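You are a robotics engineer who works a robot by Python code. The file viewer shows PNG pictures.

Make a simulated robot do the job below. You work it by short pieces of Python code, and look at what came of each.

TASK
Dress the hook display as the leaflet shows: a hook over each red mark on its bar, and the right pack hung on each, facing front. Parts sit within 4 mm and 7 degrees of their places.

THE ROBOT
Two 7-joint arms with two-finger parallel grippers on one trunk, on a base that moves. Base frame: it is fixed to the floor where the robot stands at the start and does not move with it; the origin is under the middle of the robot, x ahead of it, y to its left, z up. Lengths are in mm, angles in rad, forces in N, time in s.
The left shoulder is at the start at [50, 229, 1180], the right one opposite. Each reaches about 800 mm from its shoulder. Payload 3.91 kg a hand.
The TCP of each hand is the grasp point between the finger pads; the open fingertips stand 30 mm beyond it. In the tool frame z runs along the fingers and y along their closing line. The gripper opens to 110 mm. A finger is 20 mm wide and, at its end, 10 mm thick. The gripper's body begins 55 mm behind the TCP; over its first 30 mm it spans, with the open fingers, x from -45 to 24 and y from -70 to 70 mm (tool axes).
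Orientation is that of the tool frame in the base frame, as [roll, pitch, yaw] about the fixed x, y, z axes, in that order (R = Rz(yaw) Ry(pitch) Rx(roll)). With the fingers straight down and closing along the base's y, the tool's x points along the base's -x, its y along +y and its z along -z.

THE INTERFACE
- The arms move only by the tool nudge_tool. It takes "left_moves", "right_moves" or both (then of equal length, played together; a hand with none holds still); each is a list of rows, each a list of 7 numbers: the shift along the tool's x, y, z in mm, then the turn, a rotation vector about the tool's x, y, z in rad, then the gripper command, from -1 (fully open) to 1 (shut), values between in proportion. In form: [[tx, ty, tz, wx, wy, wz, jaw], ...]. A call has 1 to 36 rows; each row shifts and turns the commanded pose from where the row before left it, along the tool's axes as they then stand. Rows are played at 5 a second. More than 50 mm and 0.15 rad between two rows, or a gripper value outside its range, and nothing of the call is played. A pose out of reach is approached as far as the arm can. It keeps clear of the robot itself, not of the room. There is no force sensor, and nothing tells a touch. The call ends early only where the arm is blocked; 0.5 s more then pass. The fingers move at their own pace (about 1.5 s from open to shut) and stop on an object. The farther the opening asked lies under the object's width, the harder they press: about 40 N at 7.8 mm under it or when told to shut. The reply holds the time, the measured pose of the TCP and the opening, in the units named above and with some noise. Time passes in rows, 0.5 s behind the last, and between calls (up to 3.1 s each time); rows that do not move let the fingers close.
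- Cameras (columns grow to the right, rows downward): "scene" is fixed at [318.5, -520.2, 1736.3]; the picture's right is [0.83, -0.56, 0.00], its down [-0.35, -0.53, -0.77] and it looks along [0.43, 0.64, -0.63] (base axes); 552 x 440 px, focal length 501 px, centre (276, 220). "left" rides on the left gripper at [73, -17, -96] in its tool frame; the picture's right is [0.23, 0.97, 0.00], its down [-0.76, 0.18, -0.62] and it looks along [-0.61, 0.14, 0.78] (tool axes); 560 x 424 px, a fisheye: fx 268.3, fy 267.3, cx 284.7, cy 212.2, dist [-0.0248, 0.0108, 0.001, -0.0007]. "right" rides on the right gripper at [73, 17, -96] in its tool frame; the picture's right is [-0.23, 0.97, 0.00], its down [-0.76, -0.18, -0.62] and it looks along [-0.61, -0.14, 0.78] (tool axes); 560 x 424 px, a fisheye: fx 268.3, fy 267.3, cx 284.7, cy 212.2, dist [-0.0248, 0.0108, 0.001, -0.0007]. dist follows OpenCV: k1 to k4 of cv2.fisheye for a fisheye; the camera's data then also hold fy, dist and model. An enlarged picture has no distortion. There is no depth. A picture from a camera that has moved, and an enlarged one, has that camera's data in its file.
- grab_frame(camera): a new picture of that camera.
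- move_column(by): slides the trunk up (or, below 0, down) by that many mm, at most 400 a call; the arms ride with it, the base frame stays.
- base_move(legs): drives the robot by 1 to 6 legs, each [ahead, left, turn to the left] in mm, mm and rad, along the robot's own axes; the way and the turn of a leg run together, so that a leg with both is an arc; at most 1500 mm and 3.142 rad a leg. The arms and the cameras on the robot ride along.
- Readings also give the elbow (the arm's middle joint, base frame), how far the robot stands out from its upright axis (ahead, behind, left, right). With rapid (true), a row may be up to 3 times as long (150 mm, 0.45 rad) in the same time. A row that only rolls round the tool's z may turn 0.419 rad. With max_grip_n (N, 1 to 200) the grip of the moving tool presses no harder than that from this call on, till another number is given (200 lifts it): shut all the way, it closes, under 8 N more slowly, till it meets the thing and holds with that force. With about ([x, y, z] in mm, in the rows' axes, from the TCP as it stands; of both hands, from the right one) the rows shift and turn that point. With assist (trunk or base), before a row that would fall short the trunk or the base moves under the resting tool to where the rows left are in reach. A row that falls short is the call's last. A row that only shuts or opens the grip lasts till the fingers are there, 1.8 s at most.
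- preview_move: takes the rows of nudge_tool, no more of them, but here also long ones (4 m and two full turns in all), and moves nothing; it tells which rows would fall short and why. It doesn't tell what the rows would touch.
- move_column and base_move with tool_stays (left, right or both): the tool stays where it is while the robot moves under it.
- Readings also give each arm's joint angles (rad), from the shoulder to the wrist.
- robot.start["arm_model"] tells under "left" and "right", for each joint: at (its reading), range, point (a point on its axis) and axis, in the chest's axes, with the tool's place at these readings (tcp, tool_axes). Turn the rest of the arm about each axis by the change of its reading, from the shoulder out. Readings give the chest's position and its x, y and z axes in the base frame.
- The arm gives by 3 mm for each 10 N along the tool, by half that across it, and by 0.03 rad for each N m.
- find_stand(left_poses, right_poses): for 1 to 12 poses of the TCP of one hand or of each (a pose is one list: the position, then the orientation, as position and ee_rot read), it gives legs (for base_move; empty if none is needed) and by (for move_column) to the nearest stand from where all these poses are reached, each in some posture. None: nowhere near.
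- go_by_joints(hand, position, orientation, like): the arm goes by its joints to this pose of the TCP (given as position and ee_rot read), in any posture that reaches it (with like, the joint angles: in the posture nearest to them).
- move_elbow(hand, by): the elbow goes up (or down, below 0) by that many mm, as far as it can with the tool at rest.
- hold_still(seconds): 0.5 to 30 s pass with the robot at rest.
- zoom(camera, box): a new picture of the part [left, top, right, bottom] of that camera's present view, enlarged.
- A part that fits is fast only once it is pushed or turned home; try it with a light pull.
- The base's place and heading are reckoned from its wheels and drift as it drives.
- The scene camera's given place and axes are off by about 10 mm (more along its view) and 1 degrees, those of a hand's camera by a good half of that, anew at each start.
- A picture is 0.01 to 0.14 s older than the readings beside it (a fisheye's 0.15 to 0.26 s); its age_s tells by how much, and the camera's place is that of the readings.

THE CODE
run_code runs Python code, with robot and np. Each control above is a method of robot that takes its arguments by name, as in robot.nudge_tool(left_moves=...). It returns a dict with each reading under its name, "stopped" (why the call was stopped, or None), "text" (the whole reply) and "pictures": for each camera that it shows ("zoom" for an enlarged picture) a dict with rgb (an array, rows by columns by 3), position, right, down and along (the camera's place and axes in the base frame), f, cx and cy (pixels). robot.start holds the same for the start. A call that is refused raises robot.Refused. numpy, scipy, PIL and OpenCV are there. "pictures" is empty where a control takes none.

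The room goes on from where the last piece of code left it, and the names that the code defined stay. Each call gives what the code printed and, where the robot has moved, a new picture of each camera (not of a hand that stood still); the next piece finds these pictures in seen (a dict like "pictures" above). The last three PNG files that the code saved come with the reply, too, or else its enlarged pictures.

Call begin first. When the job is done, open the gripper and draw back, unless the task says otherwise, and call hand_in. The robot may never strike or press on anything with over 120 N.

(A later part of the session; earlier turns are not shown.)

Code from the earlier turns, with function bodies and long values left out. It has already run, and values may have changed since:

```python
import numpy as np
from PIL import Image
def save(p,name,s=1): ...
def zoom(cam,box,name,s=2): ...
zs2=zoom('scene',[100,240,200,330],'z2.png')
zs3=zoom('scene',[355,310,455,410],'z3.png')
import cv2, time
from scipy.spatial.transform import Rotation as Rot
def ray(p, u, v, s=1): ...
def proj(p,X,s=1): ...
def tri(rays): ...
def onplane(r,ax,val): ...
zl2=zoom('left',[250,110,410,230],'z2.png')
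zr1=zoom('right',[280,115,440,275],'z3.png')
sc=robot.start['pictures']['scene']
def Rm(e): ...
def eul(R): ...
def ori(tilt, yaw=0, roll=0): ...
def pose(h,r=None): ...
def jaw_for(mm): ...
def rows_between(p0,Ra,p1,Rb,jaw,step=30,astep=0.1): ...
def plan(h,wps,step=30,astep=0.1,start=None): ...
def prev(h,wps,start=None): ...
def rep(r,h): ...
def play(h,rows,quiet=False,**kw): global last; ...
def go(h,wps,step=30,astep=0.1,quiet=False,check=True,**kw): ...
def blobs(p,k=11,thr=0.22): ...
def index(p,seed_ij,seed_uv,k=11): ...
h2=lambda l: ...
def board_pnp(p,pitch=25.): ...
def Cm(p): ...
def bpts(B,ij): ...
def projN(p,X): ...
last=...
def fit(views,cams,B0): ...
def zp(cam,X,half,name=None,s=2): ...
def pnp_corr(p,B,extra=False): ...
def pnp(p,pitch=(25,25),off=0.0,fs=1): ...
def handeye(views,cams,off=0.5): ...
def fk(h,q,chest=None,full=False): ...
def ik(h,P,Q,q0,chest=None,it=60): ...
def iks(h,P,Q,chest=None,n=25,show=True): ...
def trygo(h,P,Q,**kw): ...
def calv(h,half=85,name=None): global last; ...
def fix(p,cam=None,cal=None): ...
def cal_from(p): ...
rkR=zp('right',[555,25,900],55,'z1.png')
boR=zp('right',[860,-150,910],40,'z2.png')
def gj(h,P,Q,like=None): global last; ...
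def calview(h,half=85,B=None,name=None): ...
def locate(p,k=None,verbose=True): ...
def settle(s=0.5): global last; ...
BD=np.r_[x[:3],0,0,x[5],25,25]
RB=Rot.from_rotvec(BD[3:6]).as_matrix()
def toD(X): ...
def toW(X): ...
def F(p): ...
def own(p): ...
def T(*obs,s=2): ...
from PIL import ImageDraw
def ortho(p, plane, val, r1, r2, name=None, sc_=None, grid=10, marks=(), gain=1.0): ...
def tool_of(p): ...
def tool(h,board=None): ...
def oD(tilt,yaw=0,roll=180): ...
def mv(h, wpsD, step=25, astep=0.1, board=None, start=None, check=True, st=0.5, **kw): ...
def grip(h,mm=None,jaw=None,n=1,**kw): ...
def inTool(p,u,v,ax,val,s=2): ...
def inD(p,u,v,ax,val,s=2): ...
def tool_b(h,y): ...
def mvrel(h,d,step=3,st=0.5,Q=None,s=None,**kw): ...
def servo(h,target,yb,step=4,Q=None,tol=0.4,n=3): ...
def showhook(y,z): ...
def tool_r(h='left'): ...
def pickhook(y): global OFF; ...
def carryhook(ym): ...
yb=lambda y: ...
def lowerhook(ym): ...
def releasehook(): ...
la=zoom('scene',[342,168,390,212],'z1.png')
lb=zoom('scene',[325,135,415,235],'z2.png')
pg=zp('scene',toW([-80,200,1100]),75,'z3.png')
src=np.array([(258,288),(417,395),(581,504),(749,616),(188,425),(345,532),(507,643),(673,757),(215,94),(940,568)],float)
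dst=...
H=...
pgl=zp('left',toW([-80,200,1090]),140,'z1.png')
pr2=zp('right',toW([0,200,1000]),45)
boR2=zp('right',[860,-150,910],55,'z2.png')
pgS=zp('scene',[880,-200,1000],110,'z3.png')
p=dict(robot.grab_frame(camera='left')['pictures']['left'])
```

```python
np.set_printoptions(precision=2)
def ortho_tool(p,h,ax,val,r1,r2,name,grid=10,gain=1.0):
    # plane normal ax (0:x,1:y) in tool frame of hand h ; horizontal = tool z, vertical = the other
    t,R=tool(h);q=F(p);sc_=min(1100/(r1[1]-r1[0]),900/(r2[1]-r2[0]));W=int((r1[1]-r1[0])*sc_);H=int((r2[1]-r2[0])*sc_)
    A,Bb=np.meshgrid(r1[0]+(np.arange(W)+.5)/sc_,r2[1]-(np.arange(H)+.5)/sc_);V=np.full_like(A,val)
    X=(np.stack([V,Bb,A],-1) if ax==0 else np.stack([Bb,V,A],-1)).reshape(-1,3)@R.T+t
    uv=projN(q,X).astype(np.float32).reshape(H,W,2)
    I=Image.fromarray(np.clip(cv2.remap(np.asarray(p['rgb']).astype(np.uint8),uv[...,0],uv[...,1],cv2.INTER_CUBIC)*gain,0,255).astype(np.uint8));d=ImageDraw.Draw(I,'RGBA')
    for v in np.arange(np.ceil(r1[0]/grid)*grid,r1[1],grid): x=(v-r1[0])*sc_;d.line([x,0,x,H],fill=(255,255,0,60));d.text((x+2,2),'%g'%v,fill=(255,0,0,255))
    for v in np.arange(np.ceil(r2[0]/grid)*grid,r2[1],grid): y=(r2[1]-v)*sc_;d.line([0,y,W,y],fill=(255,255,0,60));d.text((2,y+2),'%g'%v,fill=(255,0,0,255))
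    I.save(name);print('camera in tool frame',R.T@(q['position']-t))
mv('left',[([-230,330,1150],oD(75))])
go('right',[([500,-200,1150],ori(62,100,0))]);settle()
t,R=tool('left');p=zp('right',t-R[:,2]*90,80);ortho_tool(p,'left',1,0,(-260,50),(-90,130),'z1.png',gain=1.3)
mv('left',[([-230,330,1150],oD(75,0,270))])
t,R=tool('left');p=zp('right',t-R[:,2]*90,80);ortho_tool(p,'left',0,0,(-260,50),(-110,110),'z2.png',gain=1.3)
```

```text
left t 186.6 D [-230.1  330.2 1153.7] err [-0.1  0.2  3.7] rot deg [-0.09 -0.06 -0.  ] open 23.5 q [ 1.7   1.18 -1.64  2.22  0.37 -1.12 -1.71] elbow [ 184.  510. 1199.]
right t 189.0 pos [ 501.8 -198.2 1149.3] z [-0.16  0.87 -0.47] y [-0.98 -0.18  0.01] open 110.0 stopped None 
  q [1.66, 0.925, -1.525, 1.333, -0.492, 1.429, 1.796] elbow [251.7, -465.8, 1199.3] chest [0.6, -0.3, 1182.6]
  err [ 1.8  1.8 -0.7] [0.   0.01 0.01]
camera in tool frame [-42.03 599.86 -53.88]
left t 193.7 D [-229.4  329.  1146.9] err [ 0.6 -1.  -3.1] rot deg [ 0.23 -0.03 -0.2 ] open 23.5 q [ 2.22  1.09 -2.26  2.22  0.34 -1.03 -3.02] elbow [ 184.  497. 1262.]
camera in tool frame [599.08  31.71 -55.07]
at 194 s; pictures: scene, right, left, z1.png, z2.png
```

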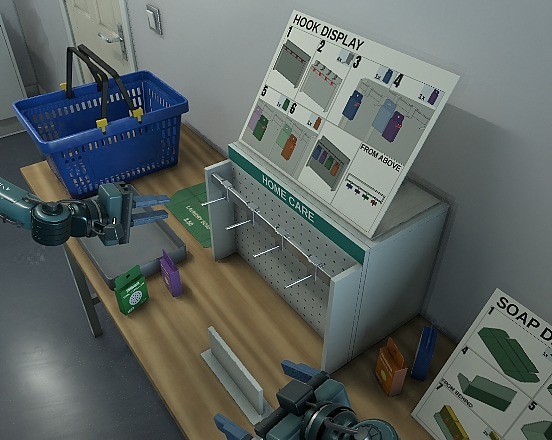

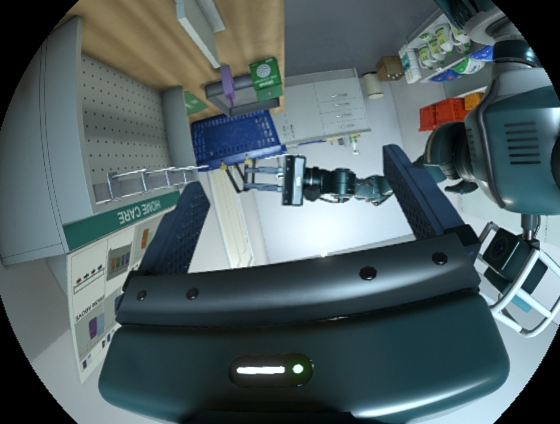

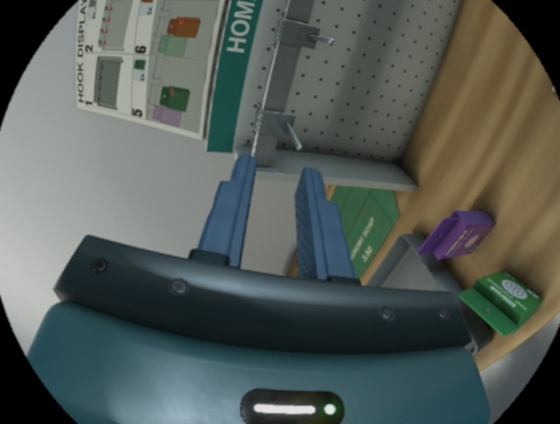

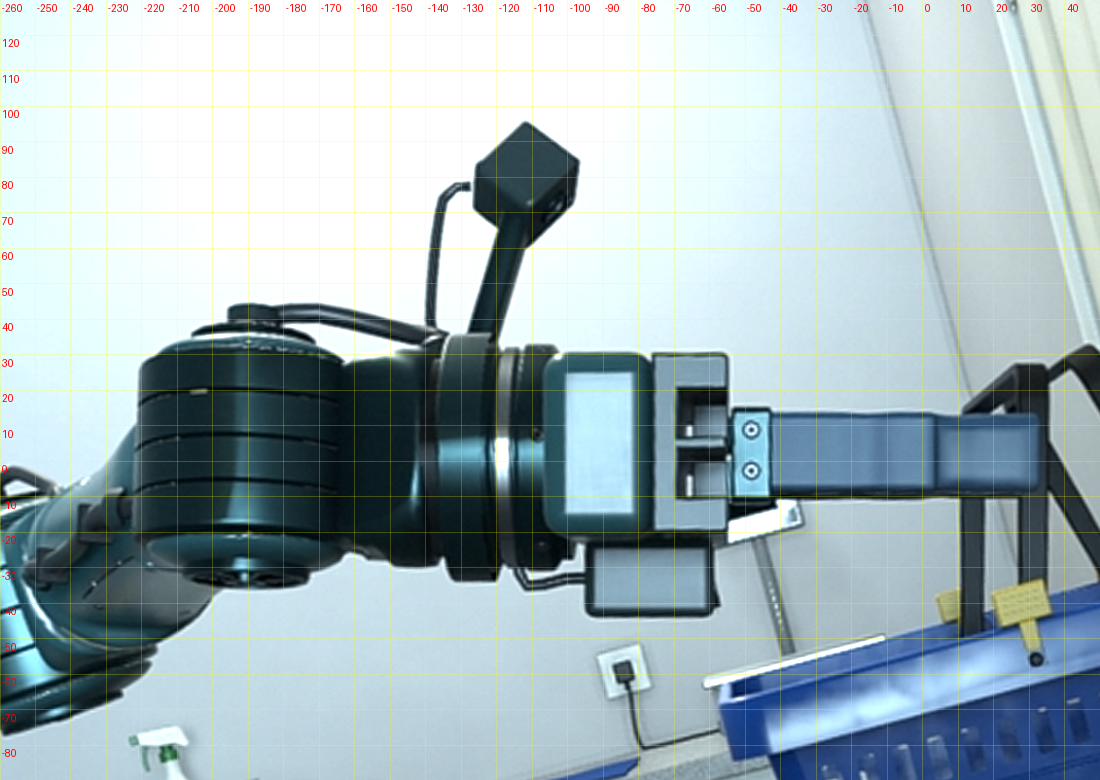

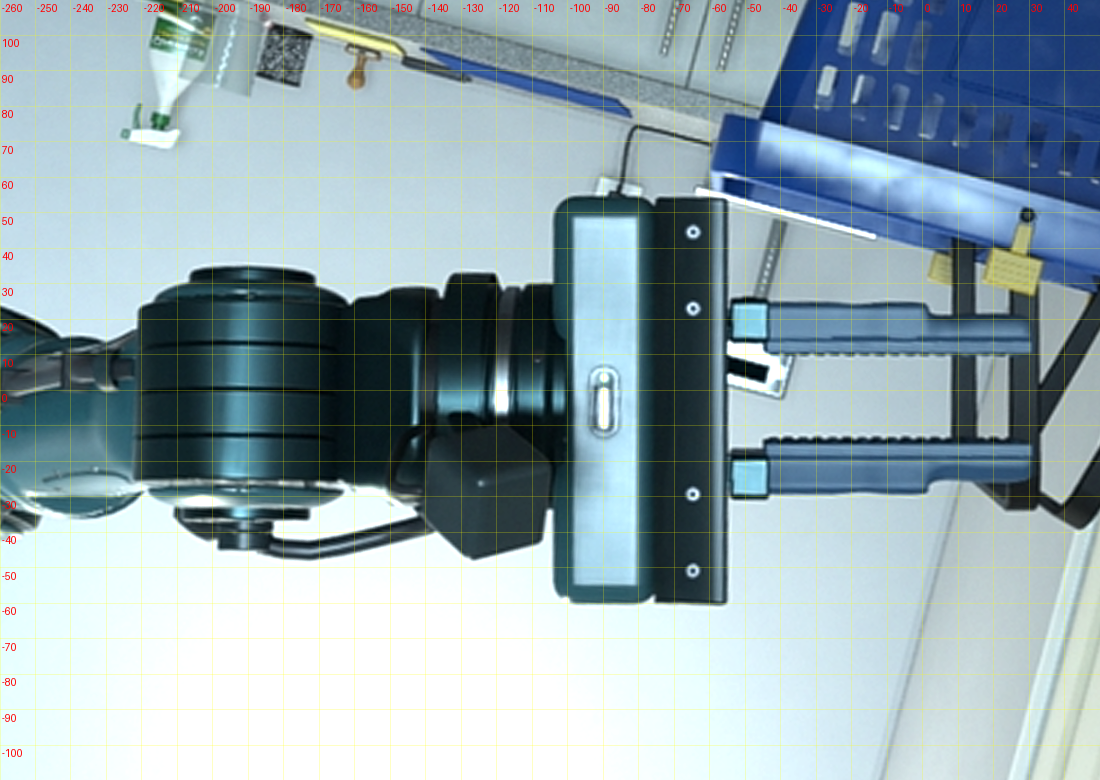

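```python
mv('left',[([-260,300,1170],oD(70))])
def boxpts(lo,hi,st=8):
    g=[np.linspace(l,h,max(2,int((h-l)/st)+1)) for l,h in zip(lo,hi)];P=np.stack(np.meshgrid(*g),-1).reshape(-1,3)
    return P[((P==lo)|(P==hi)).any(1)]
def handpts(h,op):
    sy=1 if h=='right' else -1
    body=[boxpts([-24,-55,-104],[24,55,-55]),boxpts([-45,-35,-96],[-24,35,-56]),boxpts([60,sy*21-19,-128],[97,sy*21+19,-94])]
    body.append(np.array([[38*np.cos(a),38*np.sin(a),z] for a in np.linspace(0,6.28,16) for z in np.arange(-225,-104,15)]))
    fing=[]
    for s in (1,-1):
        for (z0,z1,t) in ((0,30,10),(-55,0,16)):
            ys=sorted([s*op/2,s*(op/2+t)]);fing.append(boxpts([-10,ys[0],z0],[10,ys[1],z1],5))
    return np.vstack(body),np.vstack(fing)
def dbox(P,lo,hi):
    d=np.maximum(np.array(lo)-P,P-np.array(hi));return np.linalg.norm(np.clip(d,0,None),axis=1)+np.minimum(d.max(1),0)
PK={'orange':dict(c=[32.7,-104.4],yaw=-18.3,w=57,t=27,h=86.3),'blue':dict(c=[116.3,-118.1],yaw=120.8,w=65,t=27,h=90.3),
    'green':dict(c=[-292.9,394.4],yaw=106.5,w=69,t=21,h=76),'purple':dict(c=[-196.5,388.4],yaw=-2.9,w=56,t=23.5,h=80)}
Rz=lambda a:Rot.from_euler('z',a,degrees=True).as_matrix()
def dpack(P,k):
    o=PK[k];L=(P-np.r_[o['c'],850])@Rz(o['yaw'])
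    return np.minimum(dbox(L,[-o['t']/2,-o['w']/2,0],[o['t']/2,o['w']/2,o['h']]),dbox(L,[-1.3,-o['w']/2+2,0],[1.3,o['w']/2-2,o['h']+32]))
def clear(h,pD,QD,op,packs=('orange','blue')):
    b,f=handpts(h,op);b=b@QD.T+pD;f=f@QD.T+pD;P=np.vstack([b,f]);out={}
    out['plinth']=min(dbox(P,[0,-22,850],[232,422,1170]).min(),dbox(P,[-65,-22,850],[0,-10,1132]).min(),dbox(P,[15,-15,1170],[232,415,1500]).min())
    n=np.array([-267,0,140.]);n/=np.linalg.norm(n)
    d=np.c_[(P-[15,0,855])@n,P[:,1]+181+(P[:,2]-855)*6/267,P[:,2]-1124];out['soap']=(np.linalg.norm(np.clip(d,0,None),axis=1)+np.minimum(d.max(1),0)).min()
    out['wall']=(232-P[:,0]).min();out['table']=(P[:,2]-850).min()
    for k in packs: out[k]=dpack(P,k).min()
    return {k:round(float(v)) for k,v in out.items()}
o=PK['blue'];u=Rz(30.8)[:,0];c=np.r_[o['c'],0]
print('tab grips')
for tilt in (0,15,30,45):
    for roll in (0,180):
        for yaw in (30.8,20):
            Q=ori(tilt,yaw,roll);tipc=c+u*(-8)+[0,0,944+10*np.sin(np.radians(tilt))];p=tipc-Q[:,2]*30
            print(tilt,roll,yaw,p.round(),clear('right',p,Q,24))
print('width grips')
for tilt in (-10,0,10,20):
    for roll in (0,180):
        Q=ori(tilt,120.8,roll);tipc=c+[0,0,908];p=tipc-Q[:,2]*30
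        print(tilt,roll,p.round(),clear('right',p,Q,80))
print('thickness grips')
for tilt in (0,15,30,45):
    for roll in (0,180):
        Q=ori(tilt,30.8,roll);tipc=c+[0,0,912];p=tipc-Q[:,2]*30
        print(tilt,roll,p.round(),clear('right',p,Q,44))
```

```text
left t 197.8 D [-259.4  299.7 1169.8] err [ 0.6 -0.3 -0.2] rot deg [-0.32 -0.11 -0.05] open 23.5 q [ 2.03  1.1  -1.86  2.3   0.59 -1.23 -1.65] elbow [ 196.  497. 1242.]
tab grips
0 0 30.8 [ 109. -122.  974.] {'plinth': 41, 'soap': 3, 'wall': 66, 'table': 94, 'orange': 42, 'blue': 4}
0 0 20 [ 109. -122.  974.] {'plinth': 40, 'soap': 3, 'wall': 68, 'table': 94, 'orange': 44, 'blue': 4}
0 180 30.8 [ 109. -122.  974.] {'plinth': 41, 'soap': 3, 'wall': 19, 'table': 94, 'orange': 42, 'blue': 4}
0 180 20 [ 109. -122.  974.] {'plinth': 40, 'soap': 3, 'wall': 18, 'table': 94, 'orange': 44, 'blue': 4}
15 0 30.8 [ 103. -126.  976.] {'plinth': 52, 'soap': -1, 'wall': 86, 'table': 94, 'orange': 43, 'blue': 4}
15 0 20 [ 102. -125.  976.] {'plinth': 48, 'soap': 3, 'wall': 91, 'table': 94, 'orange': 44, 'blue': 4}
15 180 30.8 [ 103. -126.  976.] {'plinth': 52, 'soap': -1, 'wall': 49, 'table': 94, 'orange': 43, 'blue': 4}
15 180 20 [ 102. -125.  976.] {'plinth': 48, 'soap': 3, 'wall': 51, 'table': 94, 'orange': 44, 'blue': 4}
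30 0 30.8 [  97. -130.  975.] {'plinth': 64, 'soap': -2, 'wall': 104, 'table': 94, 'orange': 38, 'blue': 4}
30 0 20 [  95. -127.  975.] {'plinth': 56, 'soap': 4, 'wall': 107, 'table': 94, 'orange': 38, 'blue': 4}
30 180 30.8 [  97. -130.  975.] {'plinth': 64, 'soap': -2, 'wall': 83, 'table': 94, 'orange': 33, 'blue': 4}
30 180 20 [  95. -127.  975.] {'plinth': 56, 'soap': 4, 'wall': 88, 'table': 94, 'orange': 33, 'blue': 4}
45 0 30.8 [  91. -133.  972.] {'plinth': 75, 'soap': 5, 'wall': 105, 'table': 94, 'orange': 26, 'blue': 4}
45 0 20 [  89. -129.  972.] {'plinth': 63, 'soap': 16, 'wall': 108, 'table': 94, 'orange': 26, 'blue': 4}
45 180 30.8 [  91. -133.  972.] {'plinth': 75, 'soap': 5, 'wall': 105, 'table': 94, 'orange': 19, 'blue': 4}
45 180 20 [  89. -129.  972.] {'plinth': 63, 'soap': 16, 'wall': 108, 'table': 94, 'orange': 15, 'blue': 4}
width grips
-10 0 [ 114. -114.  938.] {'plinth': 21, 'soap': -11, 'wall': 64, 'table': 56, 'orange': 22, 'blue': 7}
-10 180 [ 114. -114.  938.] {'plinth': -30, 'soap': 23, 'wall': 64, 'table': 56, 'orange': 22, 'blue': 7}
0 0 [ 116. -118.  938.] {'plinth': 40, 'soap': -28, 'wall': 56, 'table': 58, 'orange': 26, 'blue': 8}
0 180 [ 116. -118.  938.] {'plinth': -8, 'soap': 9, 'wall': 56, 'table': 58, 'orange': 26, 'blue': 7}
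10 0 [ 119. -123.  938.] {'plinth': 53, 'soap': -47, 'wall': 44, 'table': 56, 'orange': 30, 'blue': 7}
10 180 [ 119. -123.  938.] {'plinth': 12, 'soap': -8, 'wall': 44, 'table': 56, 'orange': 30, 'blue': 7}
20 0 [ 122. -127.  936.] {'plinth': 62, 'soap': -64, 'wall': 33, 'table': 55, 'orange': 30, 'blue': 7}
20 180 [ 122. -127.  936.] {'plinth': 34, 'soap': -25, 'wall': 33, 'table': 55, 'orange': 30, 'blue': 7}
thickness grips
0 0 [ 116. -118.  942.] {'plinth': 37, 'soap': 7, 'wall': 59, 'table': 62, 'orange': 35, 'blue': 8}
0 180 [ 116. -118.  942.] {'plinth': 37, 'soap': 7, 'wall': 12, 'table': 62, 'orange': 35, 'blue': 8}
15 0 [ 110. -122.  941.] {'plinth': 48, 'soap': -6, 'wall': 80, 'table': 59, 'orange': 23, 'blue': 8}
15 180 [ 110. -122.  941.] {'plinth': 48, 'soap': -6, 'wall': 42, 'table': 59, 'orange': 20, 'blue': 8}
30 0 [ 103. -126.  938.] {'plinth': 60, 'soap': -11, 'wall': 92, 'table': 57, 'orange': 5, 'blue': 8}
30 180 [ 103. -126.  938.] {'plinth': 60, 'soap': -11, 'wall': 76, 'table': 57, 'orange': 2, 'blue': 8}
45 0 [  98. -129.  933.] {'plinth': 65, 'soap': -13, 'wall': 93, 'table': 55, 'orange': -1, 'blue': 8}
45 180 [  98. -129.  933.] {'plinth': 65, 'soap': -13, 'wall': 93, 'table': 55, 'orange': -1, 'blue': 8}
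at 198 s; pictures: scene, left
```

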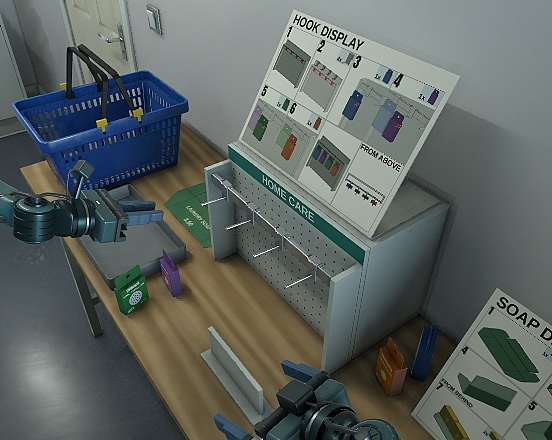

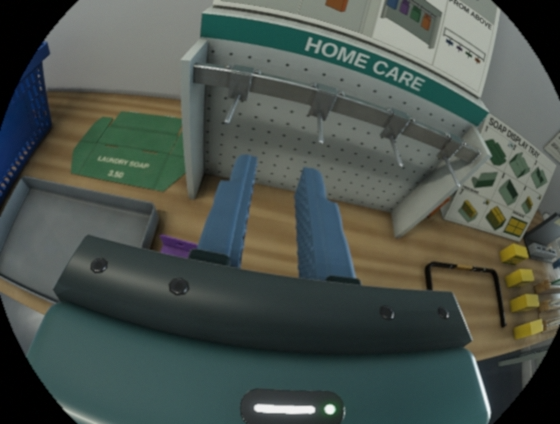

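```python
for tilt in (45,50,55):
    for yaw in (25,20,15):
        for off in (-10,-16):
            Q=ori(tilt,yaw,180);tipc=c+u*off+[0,0,944+10*np.sin(np.radians(tilt))];p=tipc-Q[:,2]*30
            print(tilt,yaw,off,p.round(),clear('right',p,Q,26))
go('right',[([400,-250,1150],ori(25,110,0)),([330,-300,1100],ori(5,120,0))])
```

```text
45 25 -10 [  88. -132.  972.] {'plinth': 70, 'soap': 12, 'wall': 108, 'table': 94, 'orange': 18, 'blue': 4}
45 25 -16 [  83. -135.  972.] {'plinth': 73, 'soap': 14, 'wall': 113, 'table': 94, 'orange': 23, 'blue': 4}
45 20 -10 [  88. -130.  972.] {'plinth': 64, 'soap': 18, 'wall': 110, 'table': 94, 'orange': 16, 'blue': 4}
45 20 -16 [  83. -134.  972.] {'plinth': 67, 'soap': 17, 'wall': 115, 'table': 94, 'orange': 21, 'blue': 4}
45 15 -10 [  87. -129.  972.] {'plinth': 59, 'soap': 22, 'wall': 112, 'table': 94, 'orange': 15, 'blue': 4}
45 15 -16 [  82. -132.  972.] {'plinth': 62, 'soap': 20, 'wall': 117, 'table': 94, 'orange': 19, 'blue': 4}
50 25 -10 [  87. -133.  971.] {'plinth': 72, 'soap': 14, 'wall': 109, 'table': 94, 'orange': 16, 'blue': 4}
50 25 -16 [  82. -136.  971.] {'plinth': 75, 'soap': 13, 'wall': 114, 'table': 94, 'orange': 20, 'blue': 4}
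50 20 -10 [  86. -131.  971.] {'plinth': 67, 'soap': 18, 'wall': 110, 'table': 94, 'orange': 14, 'blue': 4}
50 20 -16 [  81. -134.  971.] {'plinth': 70, 'soap': 16, 'wall': 116, 'table': 94, 'orange': 18, 'blue': 4}
50 15 -10 [  86. -129.  971.] {'plinth': 61, 'soap': 22, 'wall': 112, 'table': 94, 'orange': 12, 'blue': 4}
50 15 -16 [  80. -132.  971.] {'plinth': 64, 'soap': 20, 'wall': 117, 'table': 94, 'orange': 16, 'blue': 4}
55 25 -10 [  85. -134.  969.] {'plinth': 75, 'soap': 13, 'wall': 109, 'table': 94, 'orange': 13, 'blue': 4}
55 25 -16 [  80. -137.  969.] {'plinth': 78, 'soap': 12, 'wall': 115, 'table': 94, 'orange': 16, 'blue': 4}
55 20 -10 [  85. -132.  969.] {'plinth': 69, 'soap': 17, 'wall': 111, 'table': 94, 'orange': 10, 'blue': 4}
55 20 -16 [  79. -135.  969.] {'plinth': 72, 'soap': 16, 'wall': 116, 'table': 94, 'orange': 15, 'blue': 4}
55 15 -10 [  84. -130.  969.] {'plinth': 63, 'soap': 21, 'wall': 113, 'table': 94, 'orange': 9, 'blue': 4}
55 15 -16 [  79. -133.  969.] {'plinth': 66, 'soap': 19, 'wall': 118, 'table': 94, 'orange': 14, 'blue': 4}
right t 200.4 pos [ 331.5 -300.4 1100.7] z [-0.04  0.07 -1.  ] y [-0.87 -0.5   0.  ] open 110.0 stopped None 
  q [2.009, 1.325, -1.646, 2.169, -1.204, 1.768, 1.943] elbow [137.3, -525.0, 1216.1] chest [-0.1, 0.3, 1178.9]
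  err [ 1.5 -0.4  0.7] [-0. -0. -0.]
at 200 s; pictures: scene, right
```

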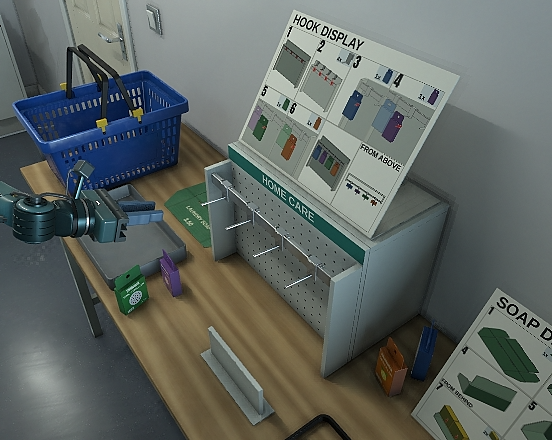

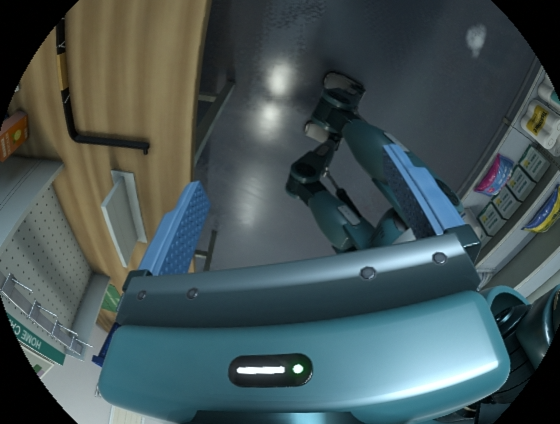

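```python
p=dict(seen['right']);p['cam']='right';q=F(p)
for nm,uv,z in [('wheel R',(322,80),0),('wheel R2',(305,128),0),('wheel L',(287,190),50),('leg foot',(235,83),0),('leg foot2',(216,231),0),('edge',(210,20),850),('edge',(196,110),850),('edge',(190,180),850)]:
    print(nm,onplane(ray(q,*uv),2,z))
z=zp('right',[150,-50,200],130,'z1.png');z['rgb']=np.clip(z['rgb']*1.6,0,255);save(z,'z1.png',2)
print(last['stands out'])
```

```text
wheel R [ 100.77 -126.83    0.  ]
wheel R2 [ 93.13 134.69   0.  ]
wheel L [ 73.69 500.11  50.  ]
leg foot [473.93  -2.6    0.  ]
leg foot2 [ 419.54 1016.01    0.  ]
edge [ 445.9  -353.87  850.  ]
edge [ 441.63 -222.66  850.  ]
edge [438.51 -92.7  850.  ]
[541.0, 295.0, 559.0, 588.0]
at 200 s; pictures: z1.png
```

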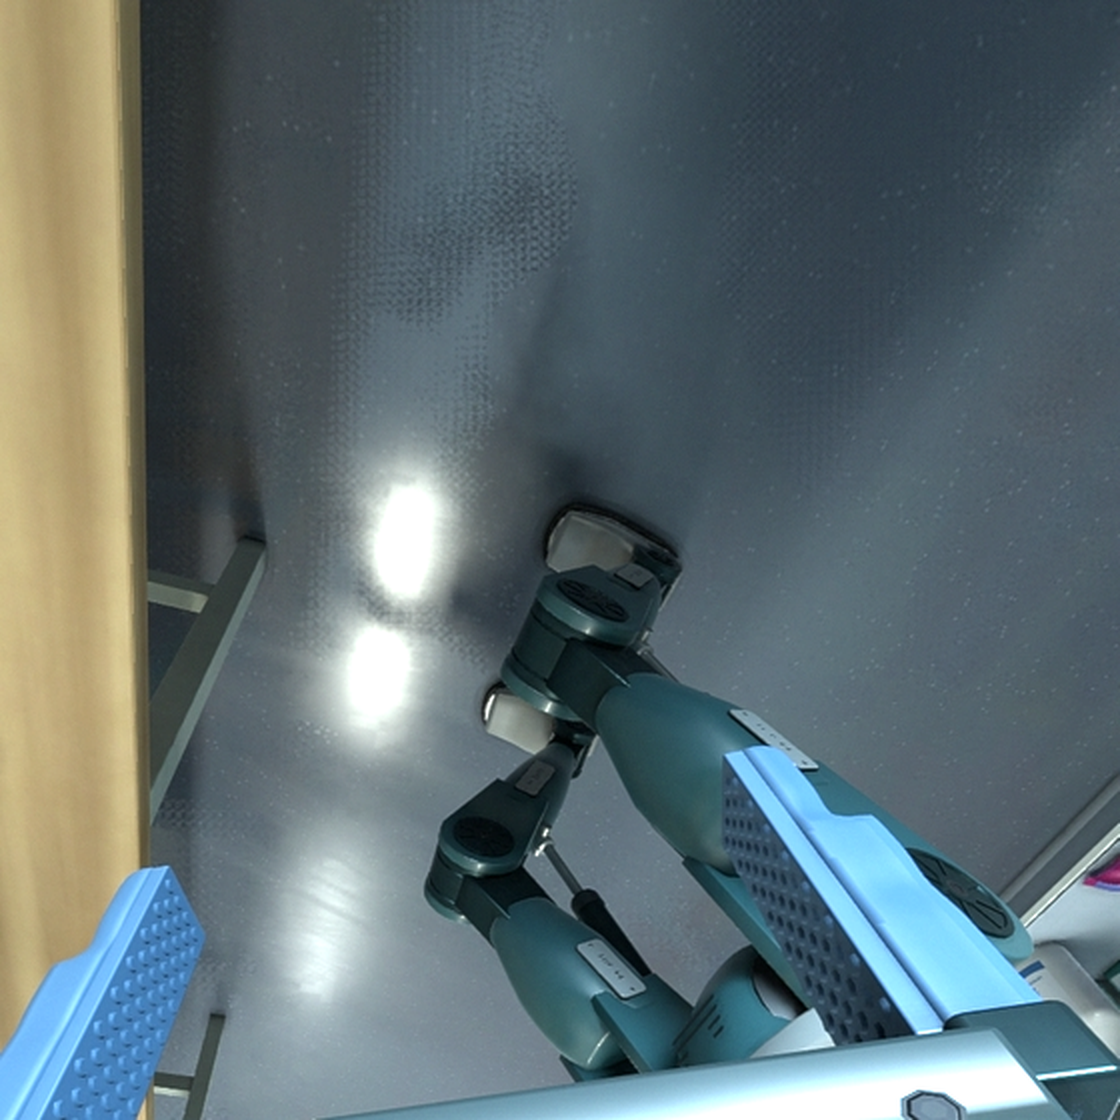

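```python
ch=[160,0,1180]
print('pick');iks('right',toW([84,-132,972]),oD(47,20),ch,14)
print('lift');iks('right',toW([84,-132,1110]),oD(47,20),ch,14)
for pos in ([-170,-75,972],[-160,250,972],[-290,-70,972]):
    for th in (-45,-70):
        print('place',pos,th);iks('right',toW(pos),oD(47,th),ch,10)
print('handle',[inD(zr1,u_,v_,2,858) for u_,v_ in [(40,302),(78,308),(128,625)]])
```

```text
pick
   [ 1.33  0.51 -1.37  1.06 -1.94  0.73  0.19] margin 0.91 elbow [ 483. -363. 1116.]
   [ 0.94 -0.2   0.36  1.06  0.04 -1.24  2.52] margin 0.20 elbow [ 467. -173. 1015.]
   [ 1.46  0.52 -1.64  1.06  1.37 -0.61 -2.89] margin 0.11 elbow [ 488. -365. 1149.]
lift
   [ 1.59  0.52 -1.38  1.08 -1.79  0.94  0.18] margin 0.92 elbow [ 489. -365. 1188.]
   [ 1.2  -0.23  0.41  1.08 -0.08 -1.48  2.58] margin 0.17 elbow [ 499. -165. 1086.]
   [ 1.63  0.52 -1.48  1.08  1.42 -0.9  -2.95] margin 0.05 elbow [ 488. -367. 1199.]
place [-170, -75, 972] -45
   [ 1.8   0.3  -2.07  1.97  1.05 -1.7  -0.71] margin 0.30 elbow [ 506. -305. 1238.]
   [ 1.8   0.3  -2.07  1.97 -2.09  1.71  2.43] margin 0.30 elbow [ 506. -305. 1238.]
   [ 0.34 -0.19 -0.53  1.97 -0.83 -1.93 -2.34] margin 0.08 elbow [ 328. -159.  901.]
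   [ 0.27 -0.33 -0.44  1.97  2.18  1.81  0.7 ] margin 0.07 elbow [ 305. -121.  905.]
place [-170, -75, 972] -70
   [ 1.85  0.14 -2.14  1.72 -1.73  1.75  2.67] margin 0.26 elbow [ 510. -255. 1254.]
   [ 0.41 -0.4  -0.41  1.72 -1.15 -2.01 -2.11] margin 0.00 elbow [ 341. -102.  929.]
place [-160, 250, 972] -45
   none
place [-160, 250, 972] -70
   none
place [-290, -70, 972] -45
   [ 2.    0.1  -2.2   2.33  1.28 -1.66 -0.23] margin 0.18 elbow [ 497. -245. 1297.]
   [ 1.89  0.17 -2.13  2.33 -1.91  1.78  2.87] margin 0.13 elbow [ 506. -265. 1267.]
   [-0.06 -0.29 -0.7   2.33 -1.17 -1.89 -2.47] margin 0.11 elbow [ 207. -128.  886.]
   [-0.11 -0.34 -0.69  2.33  1.93  1.82  0.64] margin 0.06 elbow [ 193. -112.  893.]
place [-290, -70, 972] -70
   none
handle [array([-277.46,  -82.82,  858.  ]), array([-271.  ,  -69.39,  858.  ]), array([-117.32,  -88.  ,  858.  ])]
at 200 s; pictures: none, as the robot has not moved
```

```python
ch=[150,-90,1180]
for nm,h,P,Q in [('blue pick','right',[84,-132,972],oD(47,20)),('blue place','right',[-140,-25,972],oD(47,-60)),('blue regrasp L','left',[-145,-28,920],oD(55,30)),
    ('blue hang','left',[-92,350,1055],oD(55)),('purple pick','left',[-200,388,910],oD(55,-3)),('green pick L35','left',[-293,394,915],oD(35,106.5)),('green pick R','right',[-293,394,915],oD(55,106.5)),
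    ('green hang','left',[-92,150,1060],oD(35)),('orange pick','right',[25,-102,920],oD(45,-18)),('orange hang','right',[-92,50,1060],oD(45))]:
    print(nm);iks(h,toW(P),Q,ch,10)
o=PK['orange']
for tilt in (20,30,45,55,65):
    for yaw in (-18.3,-12):
        Q=ori(tilt,yaw,180);tipc=np.r_[o['c'],0]+Rz(-18.3)[:,0]*10+[0,0,900];p=tipc-Q[:,2]*30
        print(tilt,yaw,p.round(),clear('right',p,Q,76,('orange',)))
```

```text
blue pick
   [ 1.41  0.29 -1.53  0.93 -1.96  0.69  0.37] margin 0.69 elbow [ 499. -388. 1133.]
   [ 1.48  0.29 -1.68  0.93  1.29 -0.62 -2.74] margin 0.26 elbow [ 501. -388. 1150.]
   [ 0.98 -0.3   0.24  0.93 -0.05 -1.12  2.7 ] margin 0.10 elbow [ 458. -232. 1031.]
blue place
   [ 1.71 -0.23 -2.02  1.23 -1.82  1.78  2.41] margin 0.17 elbow [ 496. -231. 1213.]
blue regrasp L
   [ 1.59 -0.09 -2.09  1.55 -2.26  1.71  2.36] margin 0.30 elbow [ 508.   95. 1177.]
   [ 0.48 -0.2  -0.86  1.55 -0.74 -1.8  -1.94] margin 0.20 elbow [351.  62. 920.]
   [ 0.34 -0.34 -0.7   1.55  2.19  1.66  1.07] margin 0.07 elbow [312.  24. 914.]
blue hang
   [ 0.5   1.29 -0.41  2.04 -2.36  1.01  0.76] margin 0.47 elbow [ 260.  435. 1107.]
   [ 1.33  1.44 -1.36  2.04 -2.34  0.86  0.95] margin 0.47 elbow [ 259.  444. 1170.]
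   [ 0.77  1.39 -0.75  2.05  0.8  -0.93 -2.28] margin 0.47 elbow [ 259.  441. 1141.]
   [ 1.24  1.44 -1.26  2.05  0.8  -0.87 -2.2 ] margin 0.47 elbow [ 259.  444. 1166.]
   [-0.44  2.1   0.09  2.04  0.59 -0.5  -1.53] margin 0.46 elbow [ 285.  406. 1315.]
purple pick
   [-0.33  0.46  0.49  2.15 -2.43  1.02 -0.12] margin 0.36 elbow [129. 285. 915.]
   [-0.04  1.74 -0.71  2.15 -0.29 -0.51 -1.18] margin 0.36 elbow [ 217.  447. 1220.]
   [-0.82  1.19  0.4   2.15  0.39 -0.54 -2.26] margin 0.33 elbow [ 134.  430. 1094.]
   [ 0.09 -0.09  0.82  2.15  0.55 -1.45  2.42] margin 0.31 elbow [242. 126. 872.]
   [-0.42  1.89 -0.44  2.15  2.67  0.58  2.28] margin 0.19 elbow [ 253.  436. 1254.]
green pick L35
   [ 0.35 -0.27  0.52  2.1  -1.1  -1.89 -2.26] margin 0.12 elbow [319.  65. 903.]
   [ 1.2   1.29 -1.53  2.1  -2.06  1.91  2.74] margin 0.10 elbow [ 297.  432. 1143.]
   [ 0.39 -0.34  0.58  2.1   1.99  1.82  0.84] margin 0.06 elbow [328.  46. 913.]
green pick R
   none
green hang
   [ 1.69  0.82 -1.6   1.93  1.1  -1.37 -1.92] margin 0.59 elbow [ 424.  352. 1206.]
   [ 1.7   0.82 -1.61  1.93 -2.04  1.36  1.22] margin 0.59 elbow [ 424.  352. 1208.]
orange pick
   [ 1.26  0.13 -1.46  1.08  0.5  -1.24 -1.78] margin 0.53 elbow [ 495. -340. 1086.]
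   [ 1.5   0.11 -1.91  1.08 -2.31  1.09  1.58] margin 0.51 elbow [ 509. -333. 1152.]
   [ 0.75 -0.36 -0.17  1.08  2.57  1.22  0.59] margin 0.04 elbow [ 412. -207.  982.]
orange hang
   [ 1.69  0.02 -1.66  1.5   0.91 -1.4  -1.63] margin 0.42 elbow [ 508. -304. 1216.]
   [ 1.83 -0.01 -1.81  1.5  -2.1   1.29  1.6 ] margin 0.39 elbow [ 501. -297. 1254.]
20 -18.3 [  32. -104.  928.] {'plinth': 12, 'soap': 26, 'wall': 144, 'table': 47, 'orange': 9}
20 -12 [  32. -105.  928.] {'plinth': 18, 'soap': 26, 'wall': 143, 'table': 47, 'orange': 7}
30 -18.3 [  28. -103.  926.] {'plinth': 6, 'soap': 27, 'wall': 167, 'table': 45, 'orange': 9}
30 -12 [  28. -104.  926.] {'plinth': 13, 'soap': 26, 'wall': 169, 'table': 45, 'orange': 7}
45 -18.3 [  22. -101.  921.] {'plinth': -2, 'soap': 28, 'wall': 168, 'table': 43, 'orange': 9}
45 -12 [  21. -103.  921.] {'plinth': 9, 'soap': 26, 'wall': 173, 'table': 43, 'orange': 7}
55 -18.3 [  19. -100.  917.] {'plinth': -5, 'soap': 29, 'wall': 169, 'table': 42, 'orange': 9}
55 -12 [  18. -102.  917.] {'plinth': 6, 'soap': 27, 'wall': 174, 'table': 42, 'orange': 7}
65 -18.3 [ 16. -99. 913.] {'plinth': -6, 'soap': 30, 'wall': 171, 'table': 41, 'orange': 9}
65 -12 [  16. -102.  913.] {'plinth': 6, 'soap': 28, 'wall': 176, 'table': 41, 'orange': 7}
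at 200 s; pictures: none, as the robot has not moved
```

```python
DR=[np.eye(3),np.zeros(3)]
def undrift(p,cam):
    p=dict(p);p['cam']=cam
    if cam!='scene':
        p['position']=DR[0]@p['position']+DR[1]
        for k in ('right','down','along'): p[k]=DR[0]@p[k]
    return p
def grab(cam): return undrift(robot.grab_frame(camera=cam)['pictures'][cam],cam)
def zp(cam,X,half,name=None,s=2,gain=1.0):
    g=grab(cam) if cam!='scene' else undrift(sc,cam)
    u,v=proj(fix(g),X);W,H=(552,440) if cam=='scene' else (560,424)
    u=np.clip(u,half,W-half);v=np.clip(v,half,H-half)
    p=undrift(robot.zoom(camera=cam,box=[int(round(b)) for b in (u-half,v-half,u+half,v+half)])['pictures']['zoom'],cam)
    if name: save({'rgb':np.clip(p['rgb']*gain,0,255)},name,s)
    return p
def tool(h,board=None):
    if board is None: p=grab(h)
    else:
        p=zp(h,toW(board),70);own(p)
    return tool_of(p)
mv('left',[([-380,330,1200],oD(45))])
go('right',[([430,-250,1200],ori(25,100,0))])
r=gj('right',[450,-200,1220],oD(47,20),[1.9,0.9,-1.5,2.0,-1.9,1.2,0.5])
last=robot.base_move(legs=[[150,-90,0]]);print(last['text'])
```

```text
left t 202.5 D [-380.6  328.5 1199.6] err [-0.6 -1.5 -0.4] rot deg [ 0.3   0.14 -0.03] open 23.5 q [ 2.34  1.26 -1.69  2.4   1.46 -1.53 -1.95] elbow [ 134.  519. 1256.]
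right t 203.9 pos [ 428.1 -249.5 1200.3] z [-0.07  0.42 -0.9 ] y [-0.98 -0.17 -0.  ] open 110.0 stopped None 
  q [2.058, 1.019, -1.602, 1.621, -0.892, 1.712, 2.145] elbow [205.8, -478.5, 1259.9] chest [0.0, 0.3, 1177.3]
  err [-1.9  0.5  0.3] [ 0.01 -0.    0.  ]
right t 206.1 pos [ 450.5 -199.7 1219.2] z [ 0.67  0.29 -0.68] y [ 0.4  -0.92  0.  ] open 110.0 stopped None 
  q [2.0, 1.134, -1.428, 2.168, -1.634, 1.26, 0.712] elbow [184.9, -501.6, 1245.9] chest [0.4, 0.4, 1180.4]
time_s: 207.9
left_position: [539.4, 173.8, 1199.4]
left_ee_rot: [-3.135, -0.782, 0.057]
left_opening: 23.5
left_joint angles: [2.337, 1.26, -1.691, 2.409, 1.447, -1.525, -1.946]
left_elbow: [285.4, 430.2, 1257.9]
right_position: [604.8, -287.7, 1219.6]
right_ee_rot: [3.139, -0.82, 0.409]
right_opening: 110.0
right_joint angles: [2.002, 1.133, -1.426, 2.166, -1.632, 1.262, 0.714]
right_elbow: [339.1, -592.2, 1246.1]
trunk travel left (down, up): [-401.0, 102.0]
robot x, y, heading: [156.0, -89.6, 0.003]
stands out: [502.0, 295.0, 578.0, 564.0]
chest position: [154.5, -90.1, 1180.9]
chest axes: [[1.0, 0.0013, -0.0005], [-0.0013, 1.0, 0.0003], [0.0005, -0.0003, 1.0]]
at 208 s; pictures: scene, right, left
```

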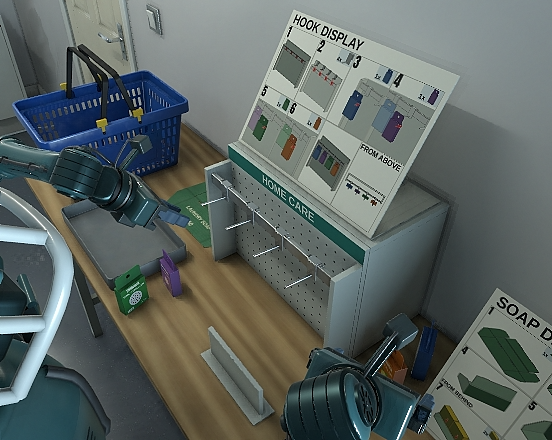

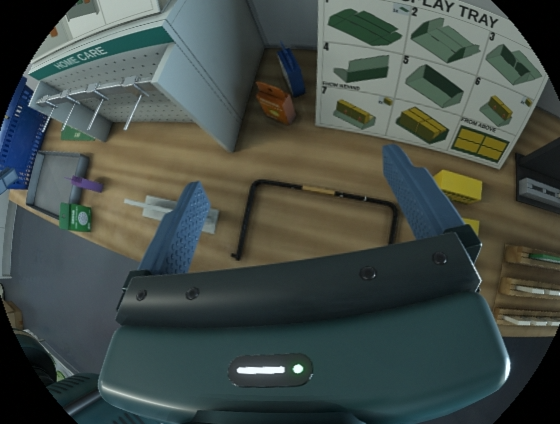

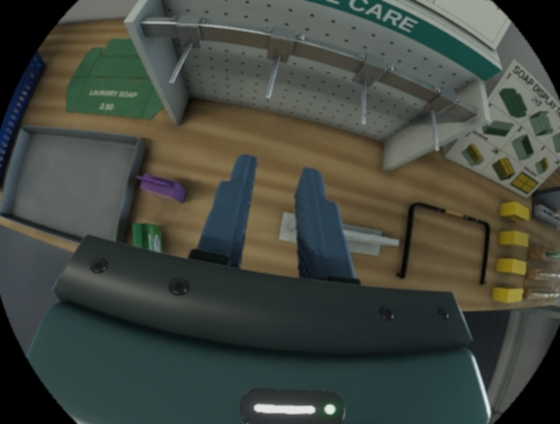

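```python
settle(1.0)
np.set_printoptions(precision=4)
def drift_from(ps):
    Rs=[];pairs=[]
    for p in ps:
        a=fix(p);b=F(p);Rs.append(Cm(b)@Cm(a).T);pairs.append((a['position'],b['position']))
        print('   rot deg',np.degrees(Rot.from_matrix(Rs[-1]).as_rotvec()),'pos',b['position']-a['position'])
    yaw=np.mean([Rot.from_matrix(R).as_rotvec()[2] for R in Rs]);R=Rz(np.degrees(yaw))
    t=np.mean([b-R@a for a,b in pairs],0);t[2]=0
    return R,t
pa=zp('left',toW([0,200,960]),75,'z1.png');own(pa)
pb=zp('right',toW([0,150,1000]),45,'z2.png');own(pb)
R_,t_=drift_from([pa,pb])
for p,nm in ((pa,'z1.png'),(pb,'z2.png')):
    I=Image.open(nm);d=ImageDraw.Draw(I)
    for X in [bpts(BD,np.array([[0,0.]]))[0],bpts(BD,np.array([[16,0.]]))[0],toW([-115.5,250,1094.3]),toW([-115.5,150,1094.3]),toW([-115.5,50,1094.3])]:
        u,v=proj(F(p),X,2);d.ellipse([u-8,v-8,u+8,v+8],outline=(255,0,0))
    I.save(nm)
```

```text
view left n 97 res 0.05 shift mm [ 3.322  -0.6592] cal diff [-2.8344  1.9009 -1.1687  0.0012 -0.0006 -0.0006]
  view right n 67 res 0.16 shift mm [ 1.7103 -0.6604] cal diff [-0.355   1.4085 -1.0219  0.001  -0.0006 -0.0018]
   rot deg [ 0.0413 -0.0535  0.0496] pos [-2.6198  2.4238  0.5245]
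   rot deg [ 0.0404 -0.0673  0.0945] pos [-1.5373 -0.1734  0.8722]
at 209 s; pictures: scene, z1.png, z2.png
```

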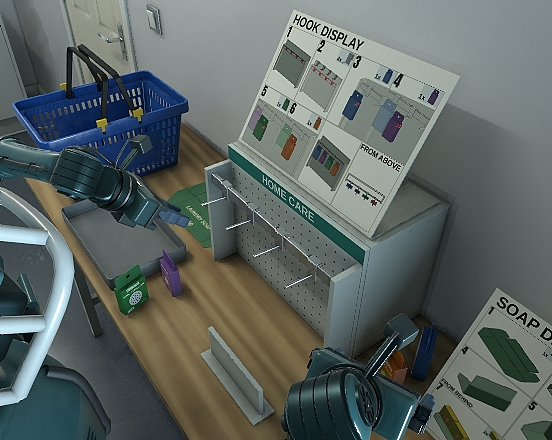

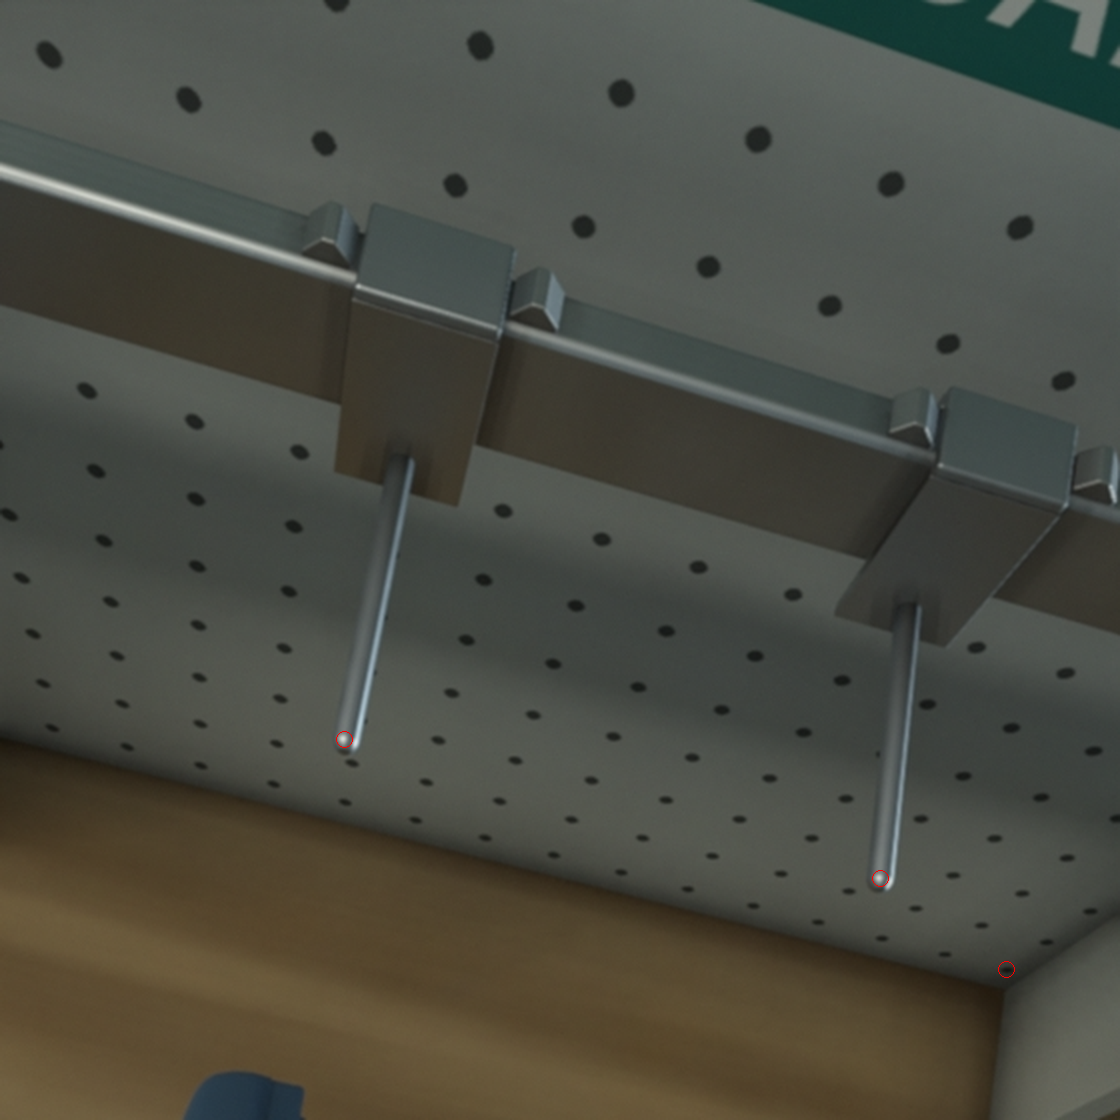

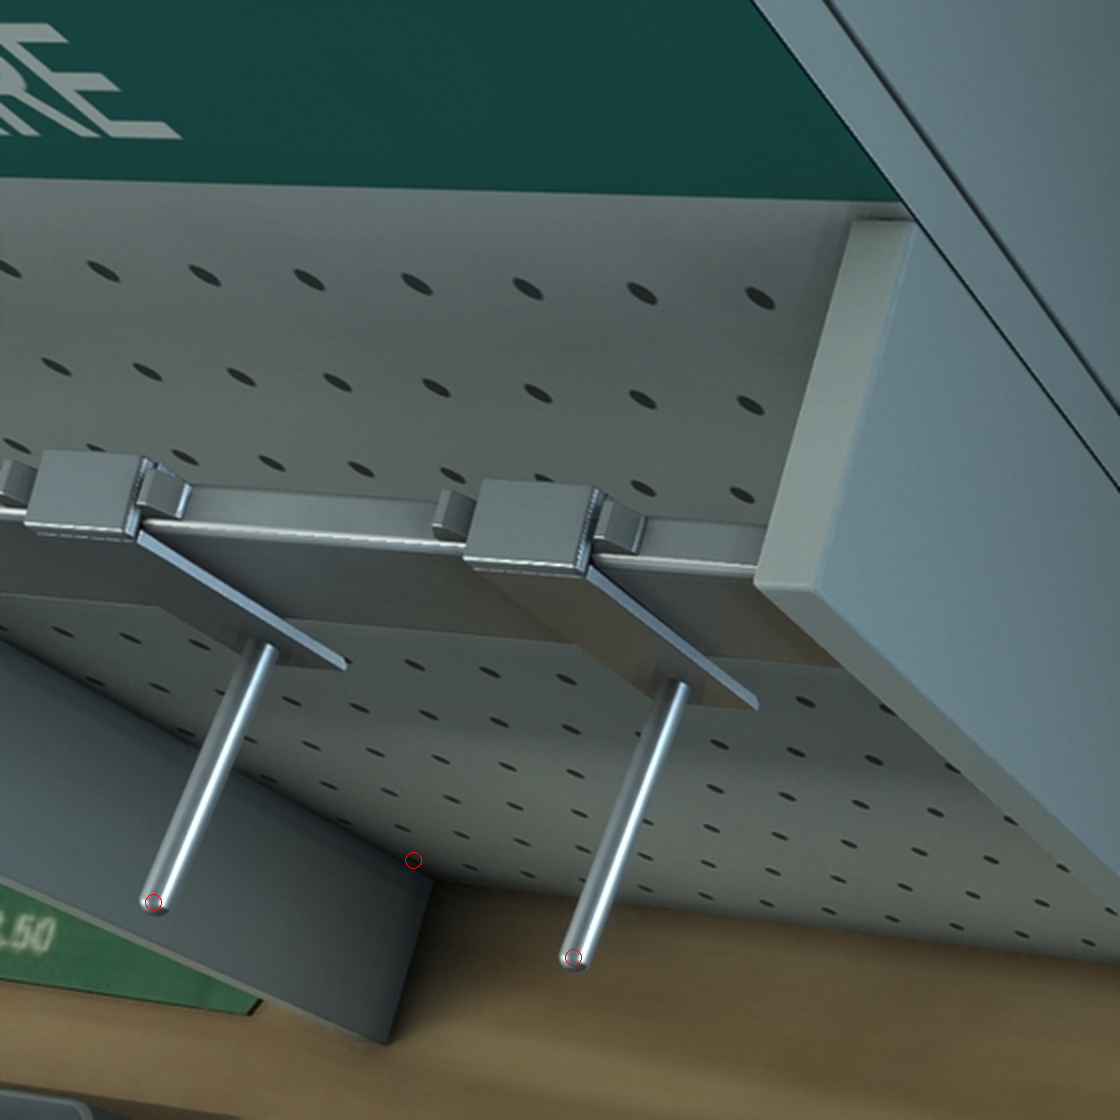

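```python
DR[:]=[R_@DR[0],R_@DR[1]+t_]
np.set_printoptions(precision=2)
def pathclear(h,wps,op,packs,start=None):
    s=start or tool(h);p0,Q0=toD(s[0]),RB.T@s[1];best={}
    for p1,Q1 in wps:
        p1=np.array(p1,float);Q1=RB.T@Q1;rv=Rot.from_matrix(Q0.T@Q1).as_rotvec()
        for a in np.linspace(0,1,9):
            for k,v in clear(h,p0+(p1-p0)*a,Q0@Rot.from_rotvec(rv*a).as_matrix(),op,packs).items(): best[k]=min(best.get(k,999),v)
        p0,Q0=p1,Q1
    print('clearance',best);return min(best.values())
grip('right',22)
QB=oD(47,20)
wp=[([-40,-150,1120],QB),([58,-141,1025],QB)]
assert pathclear('right',wp,22,('orange','blue'))>10
mv('right',wp)
pr=zp('right',toW([105,-122,950]),75,'z1.png',gain=1.5)
ps=zp('scene',toW([80,-140,990]),60,'z2.png',gain=1.5)
```

```text
right opening 22.1 None
clearance {'plinth': 75, 'soap': 30, 'wall': 140, 'table': 147, 'orange': 44, 'blue': 31}
right t 214.5 D [  59.  -140.4 1025.5] err [1.  0.6 0.5] rot deg [ 0.01 -0.04 -0.01] open 22.1 q [ 1.54  0.43 -1.61  1.18 -1.95  0.75  0.52] elbow [ 493. -429. 1171.]
at 214 s; pictures: scene, right, z1.png, z2.png
```

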